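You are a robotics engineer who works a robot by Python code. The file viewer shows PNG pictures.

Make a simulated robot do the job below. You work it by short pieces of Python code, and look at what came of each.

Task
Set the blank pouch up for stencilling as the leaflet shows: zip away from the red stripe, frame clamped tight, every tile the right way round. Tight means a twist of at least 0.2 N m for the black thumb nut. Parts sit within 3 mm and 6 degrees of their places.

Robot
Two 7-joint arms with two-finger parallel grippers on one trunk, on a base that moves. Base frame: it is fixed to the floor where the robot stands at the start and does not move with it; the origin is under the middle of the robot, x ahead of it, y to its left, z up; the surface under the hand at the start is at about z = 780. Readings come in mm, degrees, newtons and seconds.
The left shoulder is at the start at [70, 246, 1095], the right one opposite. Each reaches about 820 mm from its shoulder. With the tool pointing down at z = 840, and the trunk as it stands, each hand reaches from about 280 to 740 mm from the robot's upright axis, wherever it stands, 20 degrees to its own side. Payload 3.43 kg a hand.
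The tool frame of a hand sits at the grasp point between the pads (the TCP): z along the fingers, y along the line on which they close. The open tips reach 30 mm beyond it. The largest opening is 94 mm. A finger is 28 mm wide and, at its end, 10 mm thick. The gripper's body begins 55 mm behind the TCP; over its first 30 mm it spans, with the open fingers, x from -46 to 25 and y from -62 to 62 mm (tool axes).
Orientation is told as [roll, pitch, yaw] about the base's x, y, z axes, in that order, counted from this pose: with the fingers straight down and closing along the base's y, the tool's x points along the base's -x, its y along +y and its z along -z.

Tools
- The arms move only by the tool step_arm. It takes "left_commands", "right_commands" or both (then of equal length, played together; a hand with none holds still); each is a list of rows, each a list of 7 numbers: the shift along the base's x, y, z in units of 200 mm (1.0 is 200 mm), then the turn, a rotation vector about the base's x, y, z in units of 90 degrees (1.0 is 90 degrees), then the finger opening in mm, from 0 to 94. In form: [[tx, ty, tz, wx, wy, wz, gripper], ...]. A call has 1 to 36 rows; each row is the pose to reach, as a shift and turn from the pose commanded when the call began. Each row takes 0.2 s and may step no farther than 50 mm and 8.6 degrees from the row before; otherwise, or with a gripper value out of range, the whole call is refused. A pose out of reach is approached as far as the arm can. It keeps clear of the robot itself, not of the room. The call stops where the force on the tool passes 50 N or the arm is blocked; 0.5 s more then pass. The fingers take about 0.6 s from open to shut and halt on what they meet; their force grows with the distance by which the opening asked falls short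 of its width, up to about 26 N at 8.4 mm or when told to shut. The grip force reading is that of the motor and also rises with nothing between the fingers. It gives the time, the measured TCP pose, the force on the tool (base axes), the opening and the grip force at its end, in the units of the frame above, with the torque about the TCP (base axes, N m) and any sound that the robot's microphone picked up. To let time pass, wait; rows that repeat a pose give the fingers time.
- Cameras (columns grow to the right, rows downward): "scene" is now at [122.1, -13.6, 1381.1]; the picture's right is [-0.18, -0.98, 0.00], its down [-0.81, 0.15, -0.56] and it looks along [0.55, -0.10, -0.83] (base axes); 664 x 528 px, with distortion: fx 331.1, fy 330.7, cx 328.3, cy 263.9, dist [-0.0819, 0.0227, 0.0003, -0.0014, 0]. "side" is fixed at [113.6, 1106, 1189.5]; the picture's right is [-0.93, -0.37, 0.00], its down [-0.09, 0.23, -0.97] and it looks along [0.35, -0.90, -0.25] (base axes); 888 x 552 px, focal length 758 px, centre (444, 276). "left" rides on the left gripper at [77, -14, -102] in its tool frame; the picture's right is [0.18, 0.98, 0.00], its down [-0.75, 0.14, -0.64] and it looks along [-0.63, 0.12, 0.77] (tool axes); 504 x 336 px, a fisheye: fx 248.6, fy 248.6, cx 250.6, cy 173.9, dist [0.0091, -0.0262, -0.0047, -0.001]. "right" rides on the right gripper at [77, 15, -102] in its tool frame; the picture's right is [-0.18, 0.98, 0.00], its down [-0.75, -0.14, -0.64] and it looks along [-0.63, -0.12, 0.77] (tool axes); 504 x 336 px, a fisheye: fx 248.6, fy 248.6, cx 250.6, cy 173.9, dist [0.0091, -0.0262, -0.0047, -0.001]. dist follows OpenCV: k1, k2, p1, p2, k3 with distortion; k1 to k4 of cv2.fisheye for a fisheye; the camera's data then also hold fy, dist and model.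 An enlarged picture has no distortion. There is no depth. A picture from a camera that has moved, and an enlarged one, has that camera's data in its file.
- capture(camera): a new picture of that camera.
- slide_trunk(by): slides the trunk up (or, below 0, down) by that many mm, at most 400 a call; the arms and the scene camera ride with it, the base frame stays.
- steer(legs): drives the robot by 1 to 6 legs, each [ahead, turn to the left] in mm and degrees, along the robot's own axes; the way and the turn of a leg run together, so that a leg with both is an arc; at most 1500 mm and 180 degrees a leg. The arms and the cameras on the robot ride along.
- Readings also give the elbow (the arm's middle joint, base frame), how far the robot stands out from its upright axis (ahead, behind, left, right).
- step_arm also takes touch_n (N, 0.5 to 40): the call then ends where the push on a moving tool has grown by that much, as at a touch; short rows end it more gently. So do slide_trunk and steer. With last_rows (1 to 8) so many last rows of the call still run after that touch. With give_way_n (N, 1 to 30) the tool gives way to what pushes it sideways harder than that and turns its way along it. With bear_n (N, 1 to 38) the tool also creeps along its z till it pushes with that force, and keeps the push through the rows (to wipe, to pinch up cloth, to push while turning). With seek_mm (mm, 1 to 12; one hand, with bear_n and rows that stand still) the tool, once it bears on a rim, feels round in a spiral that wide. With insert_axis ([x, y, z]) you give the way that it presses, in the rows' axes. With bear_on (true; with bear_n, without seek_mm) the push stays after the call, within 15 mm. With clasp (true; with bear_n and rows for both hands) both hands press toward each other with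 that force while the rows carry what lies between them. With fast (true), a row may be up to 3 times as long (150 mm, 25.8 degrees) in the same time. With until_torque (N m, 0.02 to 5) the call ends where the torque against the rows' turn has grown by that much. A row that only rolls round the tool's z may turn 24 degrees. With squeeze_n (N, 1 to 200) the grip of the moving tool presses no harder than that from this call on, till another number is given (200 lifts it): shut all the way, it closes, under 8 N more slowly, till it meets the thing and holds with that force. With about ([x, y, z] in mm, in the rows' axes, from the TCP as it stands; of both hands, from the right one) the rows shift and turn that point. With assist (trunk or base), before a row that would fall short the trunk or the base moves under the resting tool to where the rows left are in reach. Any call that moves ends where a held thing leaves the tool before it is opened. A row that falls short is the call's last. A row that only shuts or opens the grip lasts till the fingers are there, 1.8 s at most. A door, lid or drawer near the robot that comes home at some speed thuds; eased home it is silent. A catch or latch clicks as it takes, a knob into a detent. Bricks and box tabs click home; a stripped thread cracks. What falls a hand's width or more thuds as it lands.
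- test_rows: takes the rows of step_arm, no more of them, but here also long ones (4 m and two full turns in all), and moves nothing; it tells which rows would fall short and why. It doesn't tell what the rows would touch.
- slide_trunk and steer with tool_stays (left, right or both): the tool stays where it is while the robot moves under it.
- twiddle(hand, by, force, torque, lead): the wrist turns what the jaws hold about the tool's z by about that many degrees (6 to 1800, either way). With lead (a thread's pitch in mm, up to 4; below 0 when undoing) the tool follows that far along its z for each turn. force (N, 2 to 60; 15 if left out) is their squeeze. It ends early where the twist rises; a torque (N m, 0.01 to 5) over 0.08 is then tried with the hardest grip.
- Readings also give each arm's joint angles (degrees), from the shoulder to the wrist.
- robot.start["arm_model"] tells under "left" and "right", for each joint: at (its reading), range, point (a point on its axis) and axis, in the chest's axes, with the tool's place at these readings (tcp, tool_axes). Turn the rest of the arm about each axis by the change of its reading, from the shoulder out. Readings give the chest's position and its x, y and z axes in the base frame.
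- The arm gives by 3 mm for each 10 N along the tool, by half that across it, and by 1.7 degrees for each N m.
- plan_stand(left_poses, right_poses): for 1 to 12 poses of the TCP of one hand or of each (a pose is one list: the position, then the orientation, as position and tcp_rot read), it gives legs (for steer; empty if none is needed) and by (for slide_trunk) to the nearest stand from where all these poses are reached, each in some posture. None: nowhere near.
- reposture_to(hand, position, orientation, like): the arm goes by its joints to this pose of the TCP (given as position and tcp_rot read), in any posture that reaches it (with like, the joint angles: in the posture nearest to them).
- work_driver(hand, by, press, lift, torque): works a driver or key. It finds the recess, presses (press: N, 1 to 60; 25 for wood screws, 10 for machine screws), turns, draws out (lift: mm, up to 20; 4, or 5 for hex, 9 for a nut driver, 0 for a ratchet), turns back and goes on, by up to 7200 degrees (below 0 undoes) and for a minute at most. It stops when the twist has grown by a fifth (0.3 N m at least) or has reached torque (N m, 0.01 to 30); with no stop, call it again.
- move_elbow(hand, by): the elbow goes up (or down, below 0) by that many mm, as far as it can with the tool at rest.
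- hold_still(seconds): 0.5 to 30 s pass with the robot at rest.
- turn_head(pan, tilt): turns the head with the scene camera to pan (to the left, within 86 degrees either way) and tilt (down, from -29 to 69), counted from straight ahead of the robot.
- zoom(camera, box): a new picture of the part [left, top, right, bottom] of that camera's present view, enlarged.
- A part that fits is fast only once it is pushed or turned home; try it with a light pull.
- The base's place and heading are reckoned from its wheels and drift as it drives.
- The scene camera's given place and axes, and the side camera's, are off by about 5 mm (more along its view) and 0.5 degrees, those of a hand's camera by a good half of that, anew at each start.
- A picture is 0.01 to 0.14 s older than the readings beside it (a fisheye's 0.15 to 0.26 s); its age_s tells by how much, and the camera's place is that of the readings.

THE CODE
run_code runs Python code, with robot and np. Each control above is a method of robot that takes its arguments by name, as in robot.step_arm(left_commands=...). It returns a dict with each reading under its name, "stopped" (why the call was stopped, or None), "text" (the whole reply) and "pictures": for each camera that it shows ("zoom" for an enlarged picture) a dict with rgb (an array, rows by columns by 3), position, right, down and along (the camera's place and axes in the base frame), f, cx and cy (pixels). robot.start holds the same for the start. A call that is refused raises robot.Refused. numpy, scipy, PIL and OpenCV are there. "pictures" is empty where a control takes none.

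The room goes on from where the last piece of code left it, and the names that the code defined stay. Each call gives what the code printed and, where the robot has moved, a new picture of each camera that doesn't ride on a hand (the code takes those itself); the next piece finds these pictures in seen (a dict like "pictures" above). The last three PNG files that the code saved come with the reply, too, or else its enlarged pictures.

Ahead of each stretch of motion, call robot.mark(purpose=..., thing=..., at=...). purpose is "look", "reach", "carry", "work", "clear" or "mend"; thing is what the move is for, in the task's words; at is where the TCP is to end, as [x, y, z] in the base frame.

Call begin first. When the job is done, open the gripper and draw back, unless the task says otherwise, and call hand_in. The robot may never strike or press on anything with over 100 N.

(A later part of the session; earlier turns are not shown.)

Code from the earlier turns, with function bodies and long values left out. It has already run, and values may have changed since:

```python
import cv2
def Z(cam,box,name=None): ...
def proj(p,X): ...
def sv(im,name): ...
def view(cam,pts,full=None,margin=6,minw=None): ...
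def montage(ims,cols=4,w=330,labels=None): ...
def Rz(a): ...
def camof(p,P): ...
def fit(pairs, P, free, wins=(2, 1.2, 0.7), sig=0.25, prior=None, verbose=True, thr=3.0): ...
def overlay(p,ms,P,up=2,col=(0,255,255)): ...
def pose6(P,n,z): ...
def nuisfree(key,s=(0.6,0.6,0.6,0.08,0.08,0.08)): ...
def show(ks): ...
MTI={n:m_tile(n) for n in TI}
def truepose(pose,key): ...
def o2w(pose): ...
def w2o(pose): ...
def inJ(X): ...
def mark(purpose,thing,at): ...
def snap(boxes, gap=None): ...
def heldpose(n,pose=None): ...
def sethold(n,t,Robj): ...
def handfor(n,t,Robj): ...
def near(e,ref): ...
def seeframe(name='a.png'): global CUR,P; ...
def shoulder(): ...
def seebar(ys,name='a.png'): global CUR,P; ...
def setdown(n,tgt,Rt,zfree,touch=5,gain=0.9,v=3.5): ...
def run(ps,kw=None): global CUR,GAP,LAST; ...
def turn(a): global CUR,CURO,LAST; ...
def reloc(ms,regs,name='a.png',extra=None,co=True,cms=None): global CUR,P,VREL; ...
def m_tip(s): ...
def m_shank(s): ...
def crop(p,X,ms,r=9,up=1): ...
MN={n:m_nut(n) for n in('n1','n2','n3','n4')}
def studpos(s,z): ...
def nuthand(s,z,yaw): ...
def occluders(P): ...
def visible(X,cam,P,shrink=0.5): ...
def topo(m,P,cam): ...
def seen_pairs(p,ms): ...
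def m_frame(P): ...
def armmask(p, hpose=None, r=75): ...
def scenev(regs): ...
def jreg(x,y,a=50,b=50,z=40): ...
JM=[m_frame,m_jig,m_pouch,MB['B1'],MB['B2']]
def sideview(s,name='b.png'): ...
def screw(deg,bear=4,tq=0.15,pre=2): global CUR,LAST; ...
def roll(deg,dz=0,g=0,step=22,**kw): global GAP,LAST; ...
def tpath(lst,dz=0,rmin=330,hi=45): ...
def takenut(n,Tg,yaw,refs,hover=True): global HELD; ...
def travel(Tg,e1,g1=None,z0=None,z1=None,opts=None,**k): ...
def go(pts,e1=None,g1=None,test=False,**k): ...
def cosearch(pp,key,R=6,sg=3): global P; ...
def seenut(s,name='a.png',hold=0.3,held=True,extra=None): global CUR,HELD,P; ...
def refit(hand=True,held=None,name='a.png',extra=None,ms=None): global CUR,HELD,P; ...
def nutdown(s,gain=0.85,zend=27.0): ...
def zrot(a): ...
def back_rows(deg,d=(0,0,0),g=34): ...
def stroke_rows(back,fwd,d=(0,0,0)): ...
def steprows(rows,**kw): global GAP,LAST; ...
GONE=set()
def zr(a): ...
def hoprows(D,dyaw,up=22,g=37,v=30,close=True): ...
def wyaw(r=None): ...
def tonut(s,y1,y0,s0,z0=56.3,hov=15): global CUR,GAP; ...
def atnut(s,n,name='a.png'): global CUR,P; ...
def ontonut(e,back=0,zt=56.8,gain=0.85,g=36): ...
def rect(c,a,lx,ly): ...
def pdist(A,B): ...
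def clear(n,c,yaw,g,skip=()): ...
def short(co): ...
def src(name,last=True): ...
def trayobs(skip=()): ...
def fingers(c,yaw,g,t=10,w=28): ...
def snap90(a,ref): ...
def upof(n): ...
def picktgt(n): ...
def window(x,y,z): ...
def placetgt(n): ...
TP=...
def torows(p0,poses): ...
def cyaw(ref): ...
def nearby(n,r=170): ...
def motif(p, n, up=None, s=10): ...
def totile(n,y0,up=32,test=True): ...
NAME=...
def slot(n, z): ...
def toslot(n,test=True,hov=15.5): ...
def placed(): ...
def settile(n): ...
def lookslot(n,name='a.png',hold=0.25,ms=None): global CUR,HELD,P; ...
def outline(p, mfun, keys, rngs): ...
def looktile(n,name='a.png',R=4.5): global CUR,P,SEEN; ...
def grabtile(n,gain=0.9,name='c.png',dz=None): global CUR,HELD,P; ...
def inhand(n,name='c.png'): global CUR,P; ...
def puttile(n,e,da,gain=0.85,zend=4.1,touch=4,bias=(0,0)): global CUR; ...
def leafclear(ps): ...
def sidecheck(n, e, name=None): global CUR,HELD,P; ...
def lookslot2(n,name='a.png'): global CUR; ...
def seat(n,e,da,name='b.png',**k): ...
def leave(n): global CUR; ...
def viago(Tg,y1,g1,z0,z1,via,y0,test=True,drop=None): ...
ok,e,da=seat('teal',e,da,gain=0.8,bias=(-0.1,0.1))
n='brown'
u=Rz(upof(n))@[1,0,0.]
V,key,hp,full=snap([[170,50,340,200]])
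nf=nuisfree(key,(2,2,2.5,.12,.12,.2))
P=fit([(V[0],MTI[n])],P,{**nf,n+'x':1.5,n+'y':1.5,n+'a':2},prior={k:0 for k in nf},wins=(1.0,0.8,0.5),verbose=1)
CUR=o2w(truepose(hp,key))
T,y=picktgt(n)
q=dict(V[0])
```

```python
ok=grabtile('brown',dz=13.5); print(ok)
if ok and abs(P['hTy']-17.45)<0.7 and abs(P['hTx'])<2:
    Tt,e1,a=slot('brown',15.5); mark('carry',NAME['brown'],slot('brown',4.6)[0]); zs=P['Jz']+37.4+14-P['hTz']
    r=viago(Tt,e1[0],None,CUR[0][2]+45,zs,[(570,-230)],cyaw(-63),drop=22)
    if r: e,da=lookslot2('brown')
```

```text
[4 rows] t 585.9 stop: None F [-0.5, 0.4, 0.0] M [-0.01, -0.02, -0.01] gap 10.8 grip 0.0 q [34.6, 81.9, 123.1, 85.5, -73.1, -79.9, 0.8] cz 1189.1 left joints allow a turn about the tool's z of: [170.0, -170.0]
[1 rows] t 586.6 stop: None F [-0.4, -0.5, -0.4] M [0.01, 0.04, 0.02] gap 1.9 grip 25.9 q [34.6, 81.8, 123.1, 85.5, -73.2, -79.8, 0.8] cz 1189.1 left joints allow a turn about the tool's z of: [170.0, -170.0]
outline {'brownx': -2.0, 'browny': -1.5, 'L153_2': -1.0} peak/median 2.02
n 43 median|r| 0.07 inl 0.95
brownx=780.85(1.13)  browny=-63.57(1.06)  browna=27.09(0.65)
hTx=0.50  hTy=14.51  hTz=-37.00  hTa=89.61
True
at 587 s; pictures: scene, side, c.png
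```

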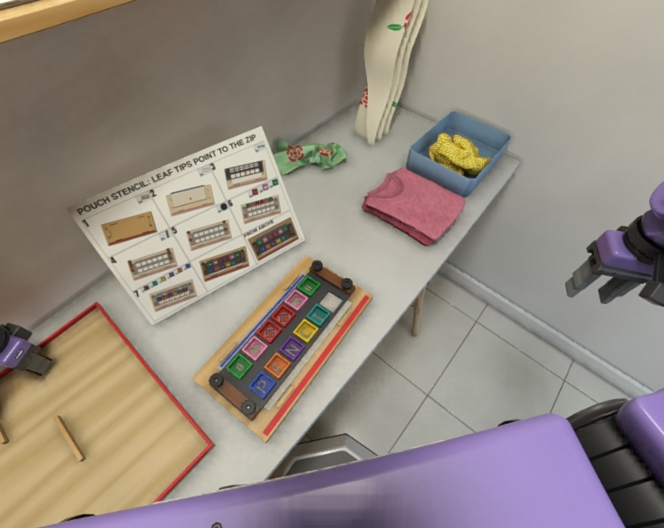

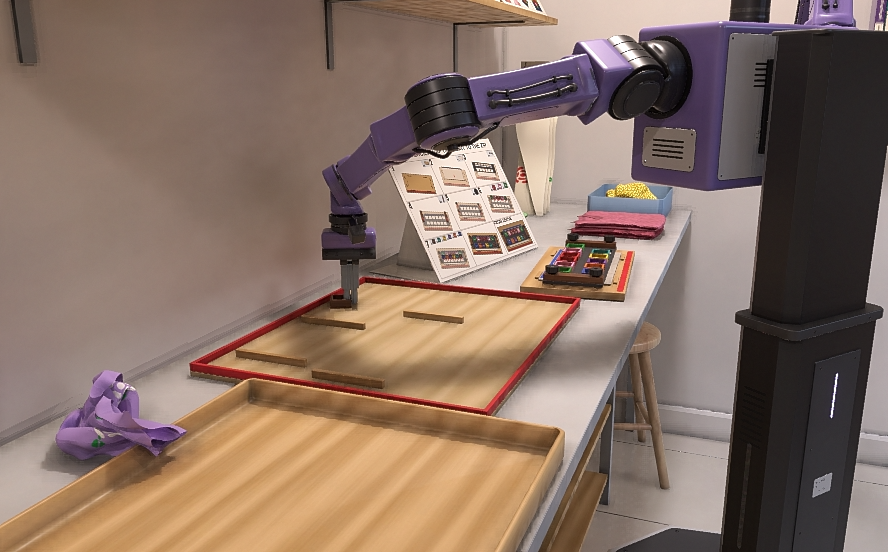

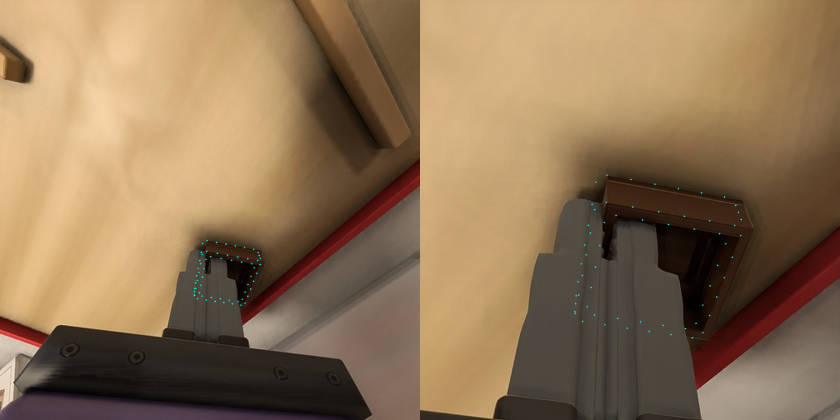

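```python
n='brown'; P[n+'x']-=2.0*u[0]; P[n+'y']-=2.0*u[1]; CUR=(CUR[0]+0.95*u,CUR[1]); GONE.discard(n)
V,key,hp,full=snap([[170,50,340,200]])
for i,v in enumerate(w2o(CUR)[0]-hp[0]): P['%s_%d'%(key,i)]=v
nf=nuisfree(key,(1.2,1.2,2,.12,.12,.15)); P=fit([(V[0],MTI[n])],P,{**nf,n+'x':1.5,n+'y':1.5,n+'a':2},prior={k:0 for k in nf},wins=(1.0,0.8,0.5),verbose=1)
CUR=o2w(truepose(hp,key)); Rn_,tn=pose6(P,n,P['zf']); sethold('hT',tn,Rn_); P['hTp']=P['hTr']=0.; show('hTx hTy hTz hTa'); GONE.add(n)
q=dict(V[0]); q['rgb']=(255*(q['rgb']/255.)**0.55).astype(np.uint8); sv(montage([overlay(q,[MTI[n]],P)],1,600),'c.png')
if abs(P['hTy']-17.45)<0.7 and abs(P['hTx'])<2:
    Tt,e1,a=slot('brown',15.5); mark('carry',NAME['brown'],slot('brown',4.6)[0]); zs=P['Jz']+37.4+14-P['hTz']
    r=viago(Tt,e1[0],None,CUR[0][2]+45,zs,[(570,-230)],cyaw(-63),drop=22)
    if r: e,da=lookslot2('brown')
```

```text
n 27 median|r| 0.04 inl 0.96
brownx=783.00(1.02)  browny=-62.59(0.96)  browna=27.15(0.69)
hTx=0.43  hTy=17.21  hTz=-36.73  hTa=89.67
clear: leaflet 75 wall 34 | [28 rows] t 592.6 stop: None F [0.3, -0.6, 0.0] M [0.05, -0.02, -0.01] gap 1.9 grip 26.2 q [53.7, -0.6, 110.8, 73.0, -91.0, -118.5, -122.2] cz 1187.5 left joints allow a turn about the tool's z of: [50.0, -290.0]
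coarse {'L155_0': np.float64(-0.75), 'L155_1': np.float64(0.75), 'L155_2': np.float64(3.0)} peak/median 1.28
n 402 median|r| 0.16 inl 0.76
hTx=0.44(0.16)  hTy=17.27(0.16)  hTz=-36.70(0.23)  hTa=89.68(0.24)
L155_0=-0.19  L155_1=0.05  L155_2=3.12  L155_3=0.16  L155_4=0.15  L155_5=0.04
tile - window [-1.56 -0.08 19.98] turn -0.03 tilt [-0.15 -0.11]
n 79 median|r| 0.08 inl 0.99
qu=-0.07(0.09)  qz=-3.31(0.10)
with side picture [-1.63 -0.09 16.67]
at 593 s; pictures: scene, side, c.png, a.png
```

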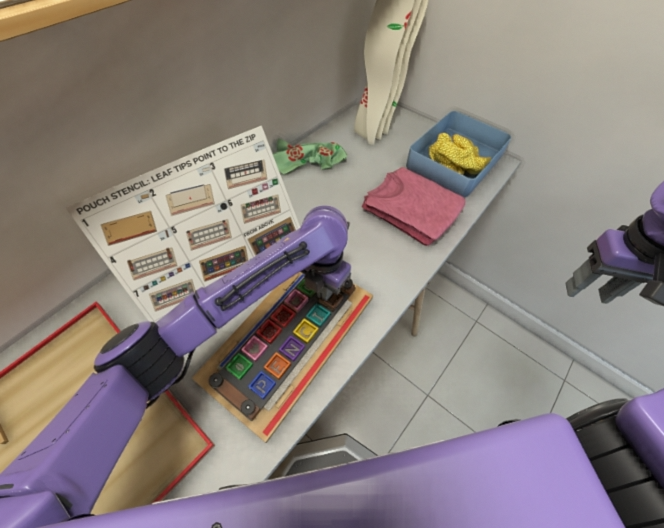

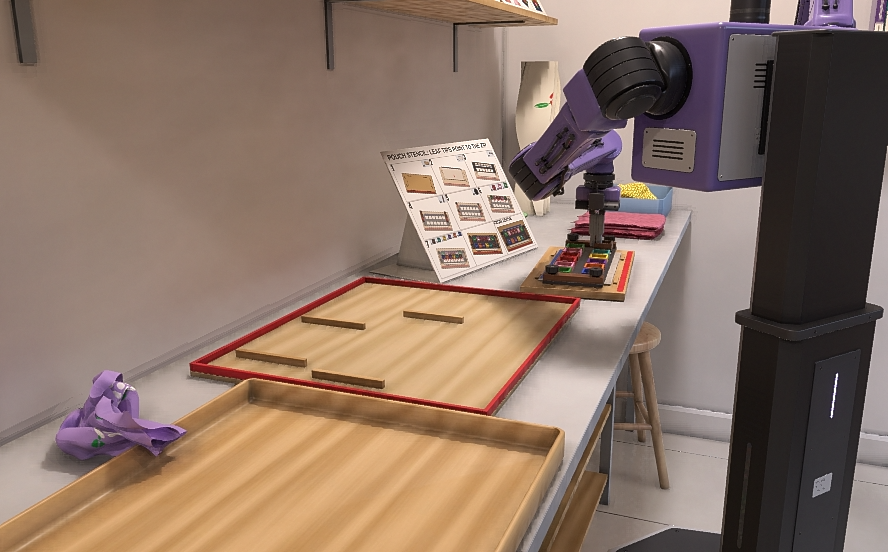

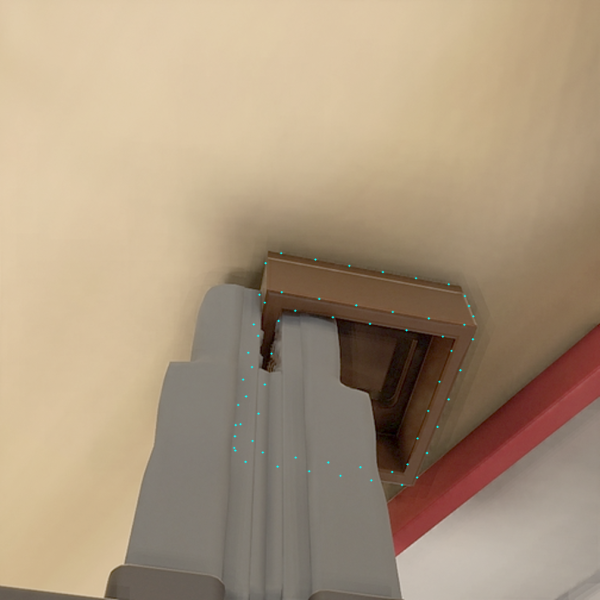

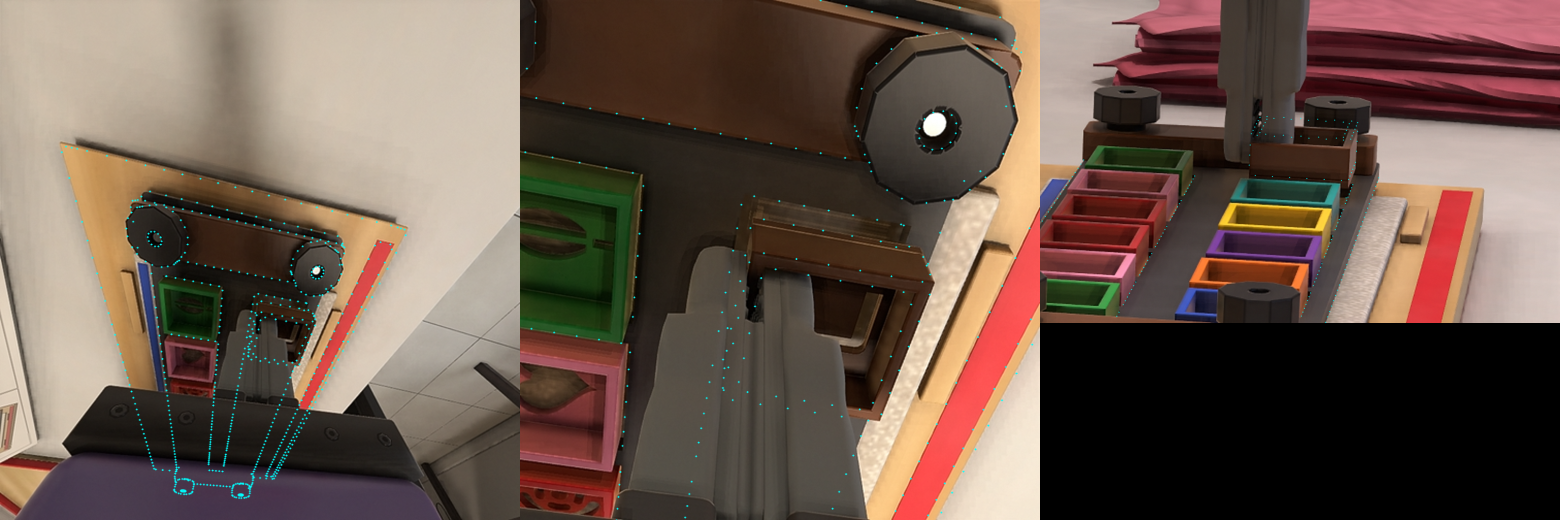

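```python
ok,e,da=seat('brown',e,da,gain=0.85,bias=(-0.25,0),zend=4.4)
```

```text
shift [1.16 0.12 0.  ]
[7 rows] t 594.3 stop: None F [1.4, 0.2, 1.5] M [0.01, -0.02, 0.01] gap 1.9 grip 25.6 q [53.3, -0.6, 109.9, 71.6, -92.5, -115.9, -124.5] cz 1187.5 left joints allow a turn about the tool's z of: [40.0, -300.0]
coarse {'L156_0': np.float64(0.75), 'L156_1': np.float64(2.25), 'L156_2': np.float64(1.5)} peak/median 1.31
n 366 median|r| 0.16 inl 0.77
hTx=0.47(0.19)  hTy=17.28(0.16)  hTz=-36.69(0.23)  hTa=89.69(0.24)
L156_0=0.97  L156_1=2.31  L156_2=1.67  L156_3=0.10  L156_4=0.15  L156_5=0.48
tile - window [0.36 0.43 5.89] turn 0.08 tilt [-0.14 -0.12]
n 49 median|r| 0.06 inl 1.00
qu=-0.49(0.11)  qz=-0.65(0.12)
with side picture [-0.12  0.35  5.24]
seated True
at 594 s; pictures: scene, side, b.png
```

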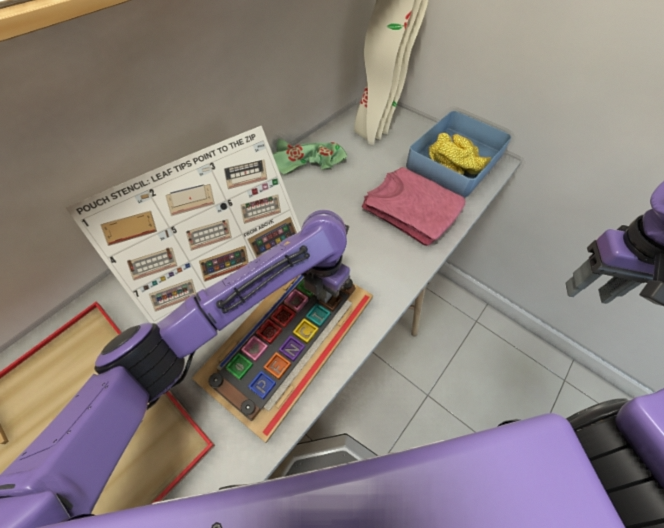

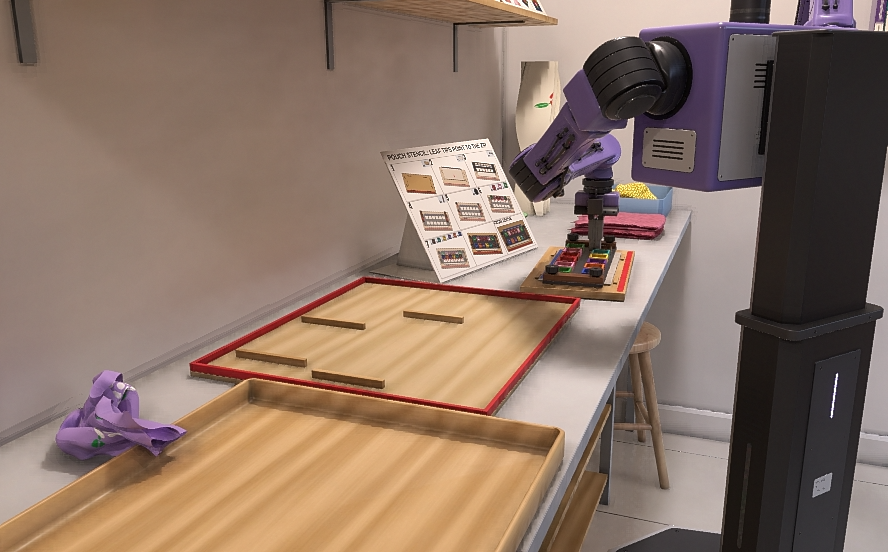

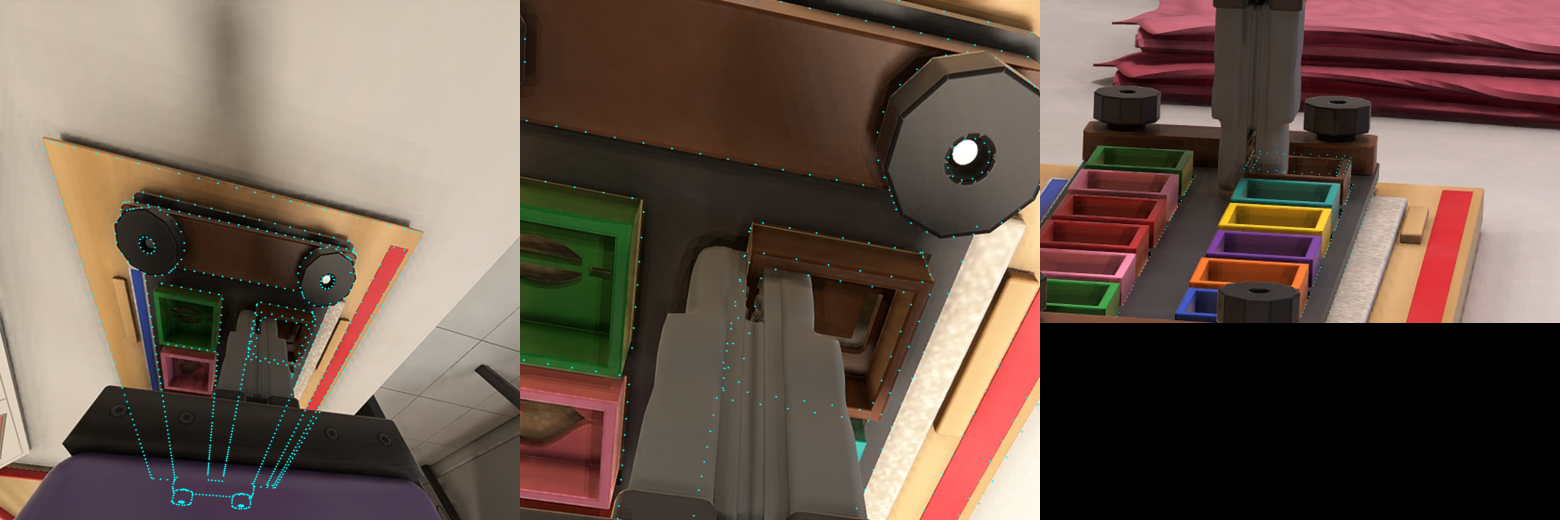

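```python
leave('brown'); Tg=np.array([570,-60,940.]); mark('clear','letter tile L',Tg)
a=CUR[0]+[0,0,60]
r=go([a,np.array([500,-300,930.]),Tg],[-175,0,0],60,test=True,rad=[28,150],rs=(35,0),gs=(35,0),e0=[cyaw(-265),0,0])
```

```text
[1 rows] t 594.8 stop: None F [-0.1, -0.4, -0.1] M [-0.01, 0.02, -0.04] gap 9.7 grip 0.1 q [53.3, -0.4, 109.9, 71.7, -92.5, -115.8, -124.6] cz 1187.4 left joints allow a turn about the tool's z of: [40.0, -300.0]
clear: leaflet 146 wall 207 | [15 rows] t 598.5 stop: None F [0.6, -0.2, 0.0] M [0.01, 0.0, 0.02] gap 60.1 grip 0.1 q [47.5, 122.8, 109.8, 138.7, -68.0, -73.3, -97.1] cz 1187.1 left joints allow a turn about the tool's z of: [80.0, -290.0]
at 599 s; pictures: scene, side
```

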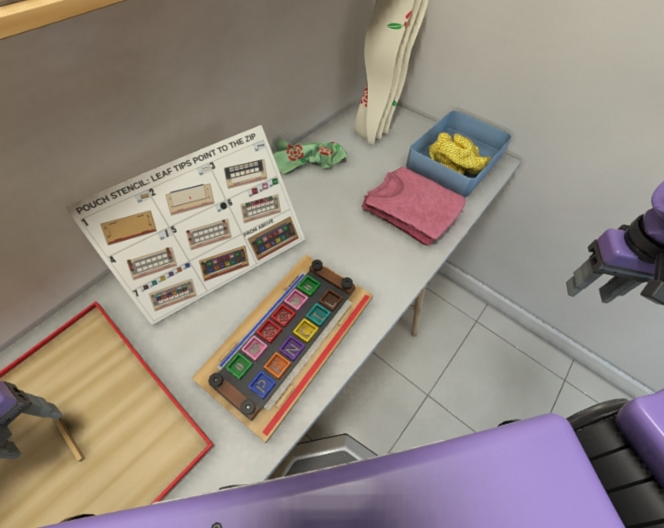

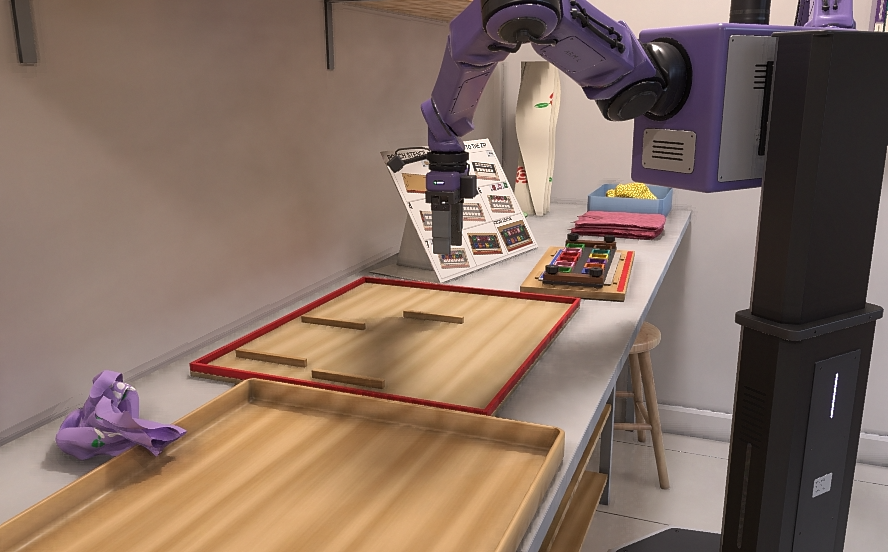

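```python
VS,nS=scenev([jreg(0,120,100,70),jreg(0,0,100,70),jreg(0,-120,100,70)]); VD=[view('side',jreg(0,ys,100,40)) for ys in(130,-130)]
for p in VS: p.pop('mask',None)
ms=JM+placed()+[MN[k] for k in MN]
fr={k:1 for k in 'Fx Fy B1x B1y B2x B2y Ux Uy'.split()}; fr.update({'Jx':.5,'Jy':.5,'Ja':.1}); fr.update({k:.3 for k in 'Fa B1a B2a Ua Fz B1z B2z'.split()}); fr.update({k+c:1 for k in MTI for c in 'xyza'})
P=fit(sum([seen_pairs(p,ms) for p in VS+VD],[]),P,{**nS,**fr},wins=(1.5,1,0.6),verbose=0)
for k in ('F','B1','B2','U'): print(k,inJ([P[k+'x'],P[k+'y'],P[k+'z']]).round(1),round(P[k+'a']-P['Ja'],2))
for k in TP: print('%-7s'%k,(inJ([P[k+'x'],P[k+'y'],P[k+'z']])-[*TP[k]['win'],0]).round(1),round((P[k+'a']-P['Ja']+45)%90-45,1))
s=3.6; gy=np.arange(200,-200,-1/s); gx=np.arange(110,-110,-1/s); X=np.stack(np.broadcast_arrays(gx[:,None],gy[None,:],np.full((1,1),7.)),-1)@Rz(P['Ja']).T+[P['Jx'],P['Jy'],P['Jz']]
out=np.zeros(X.shape[:2]+(3,),np.uint8)
for p,(lo,hi) in zip(VS,((60,201),(-60,60),(-201,-60))):
    uv=proj(camof(p,P),X).astype(np.float32); im=cv2.remap(p['rgb'],uv[...,0],uv[...,1],cv2.INTER_CUBIC); m=(gy>=lo)&(gy<hi); out[:,m]=im[:,m]
sv((255*(out/255.)**0.75).astype(np.uint8),'a.png'); sv(view('side',jreg(0,0,100,190,40))['rgb'],'b.png'); sv(Z('scene',[225,200,315,272])['rgb'],'c.png')
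```

```text
F [ 0.1 -1.1  4.4] 89.71
B1 [  0.1 162.8  10.5] -0.59
B2 [   0.2 -163.4   10.3] 0.24
U [-0.3 -0.2  1.8] -90.36
green2  [-0.  -0.9  4.5] -0.3
pink2   [ 0.2 -1.   4.7] -0.4
green1  [-0.3 -0.6  4.7] -0.4
red2    [-0.2 -1.   4.5] -0.7
red1    [ 0.9 -1.6  4.6] -0.4
pink1   [ 0.1 -1.   4.6] -0.5
blue    [ 0.2 -0.3  4.6] -0.6
orange  [ 0.7 -1.2  4.6] -0.2
purple  [-0.2 -0.5  4.4] -0.3
yellow  [ 0.2 -1.4  4.5] -0.4
teal    [ 0.4 -0.3  4.6] -0.3
brown   [-0.4 -0.2  4.5] -0.5
at 599 s; pictures: a.png, b.png, c.png
```

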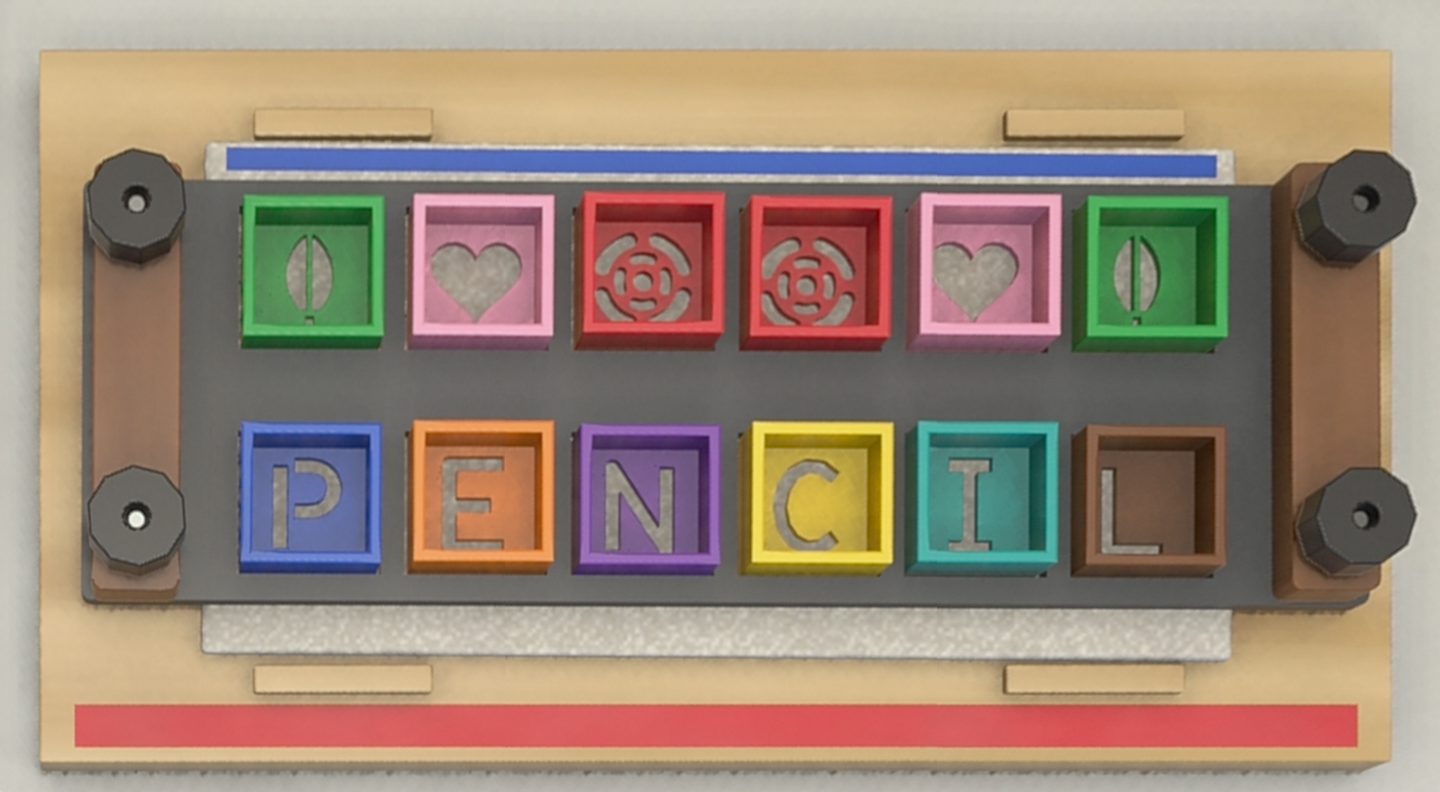

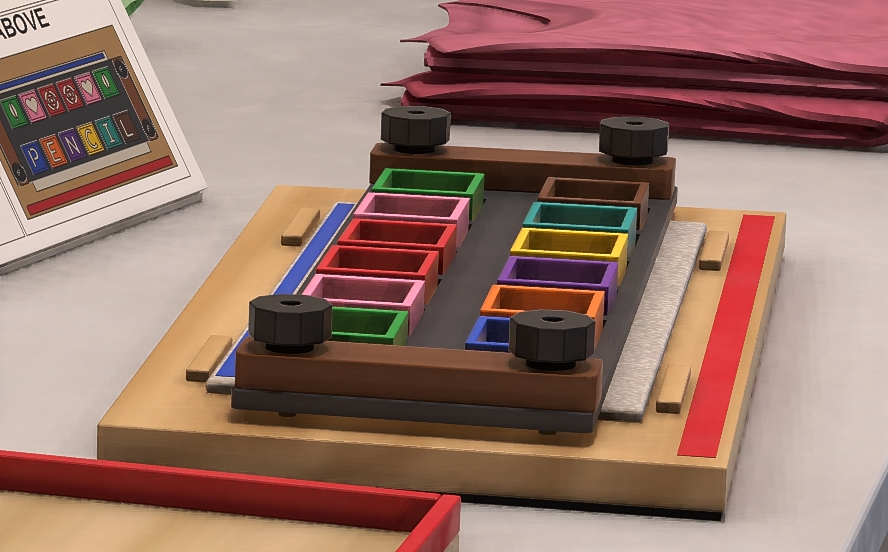

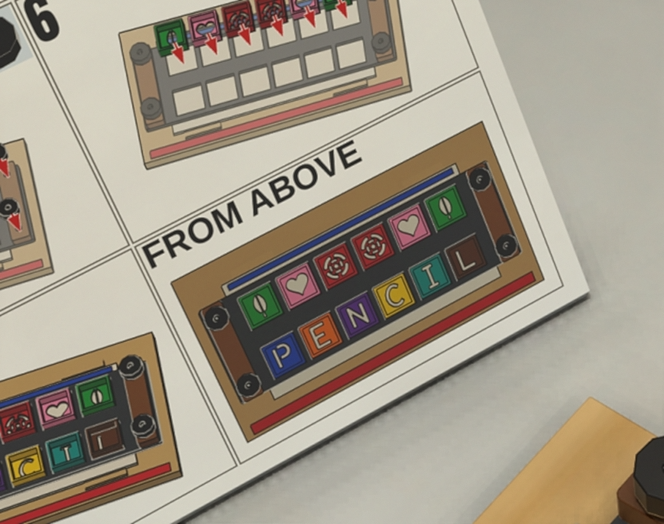

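Request:
hand_in()

```text
Handed in.
```

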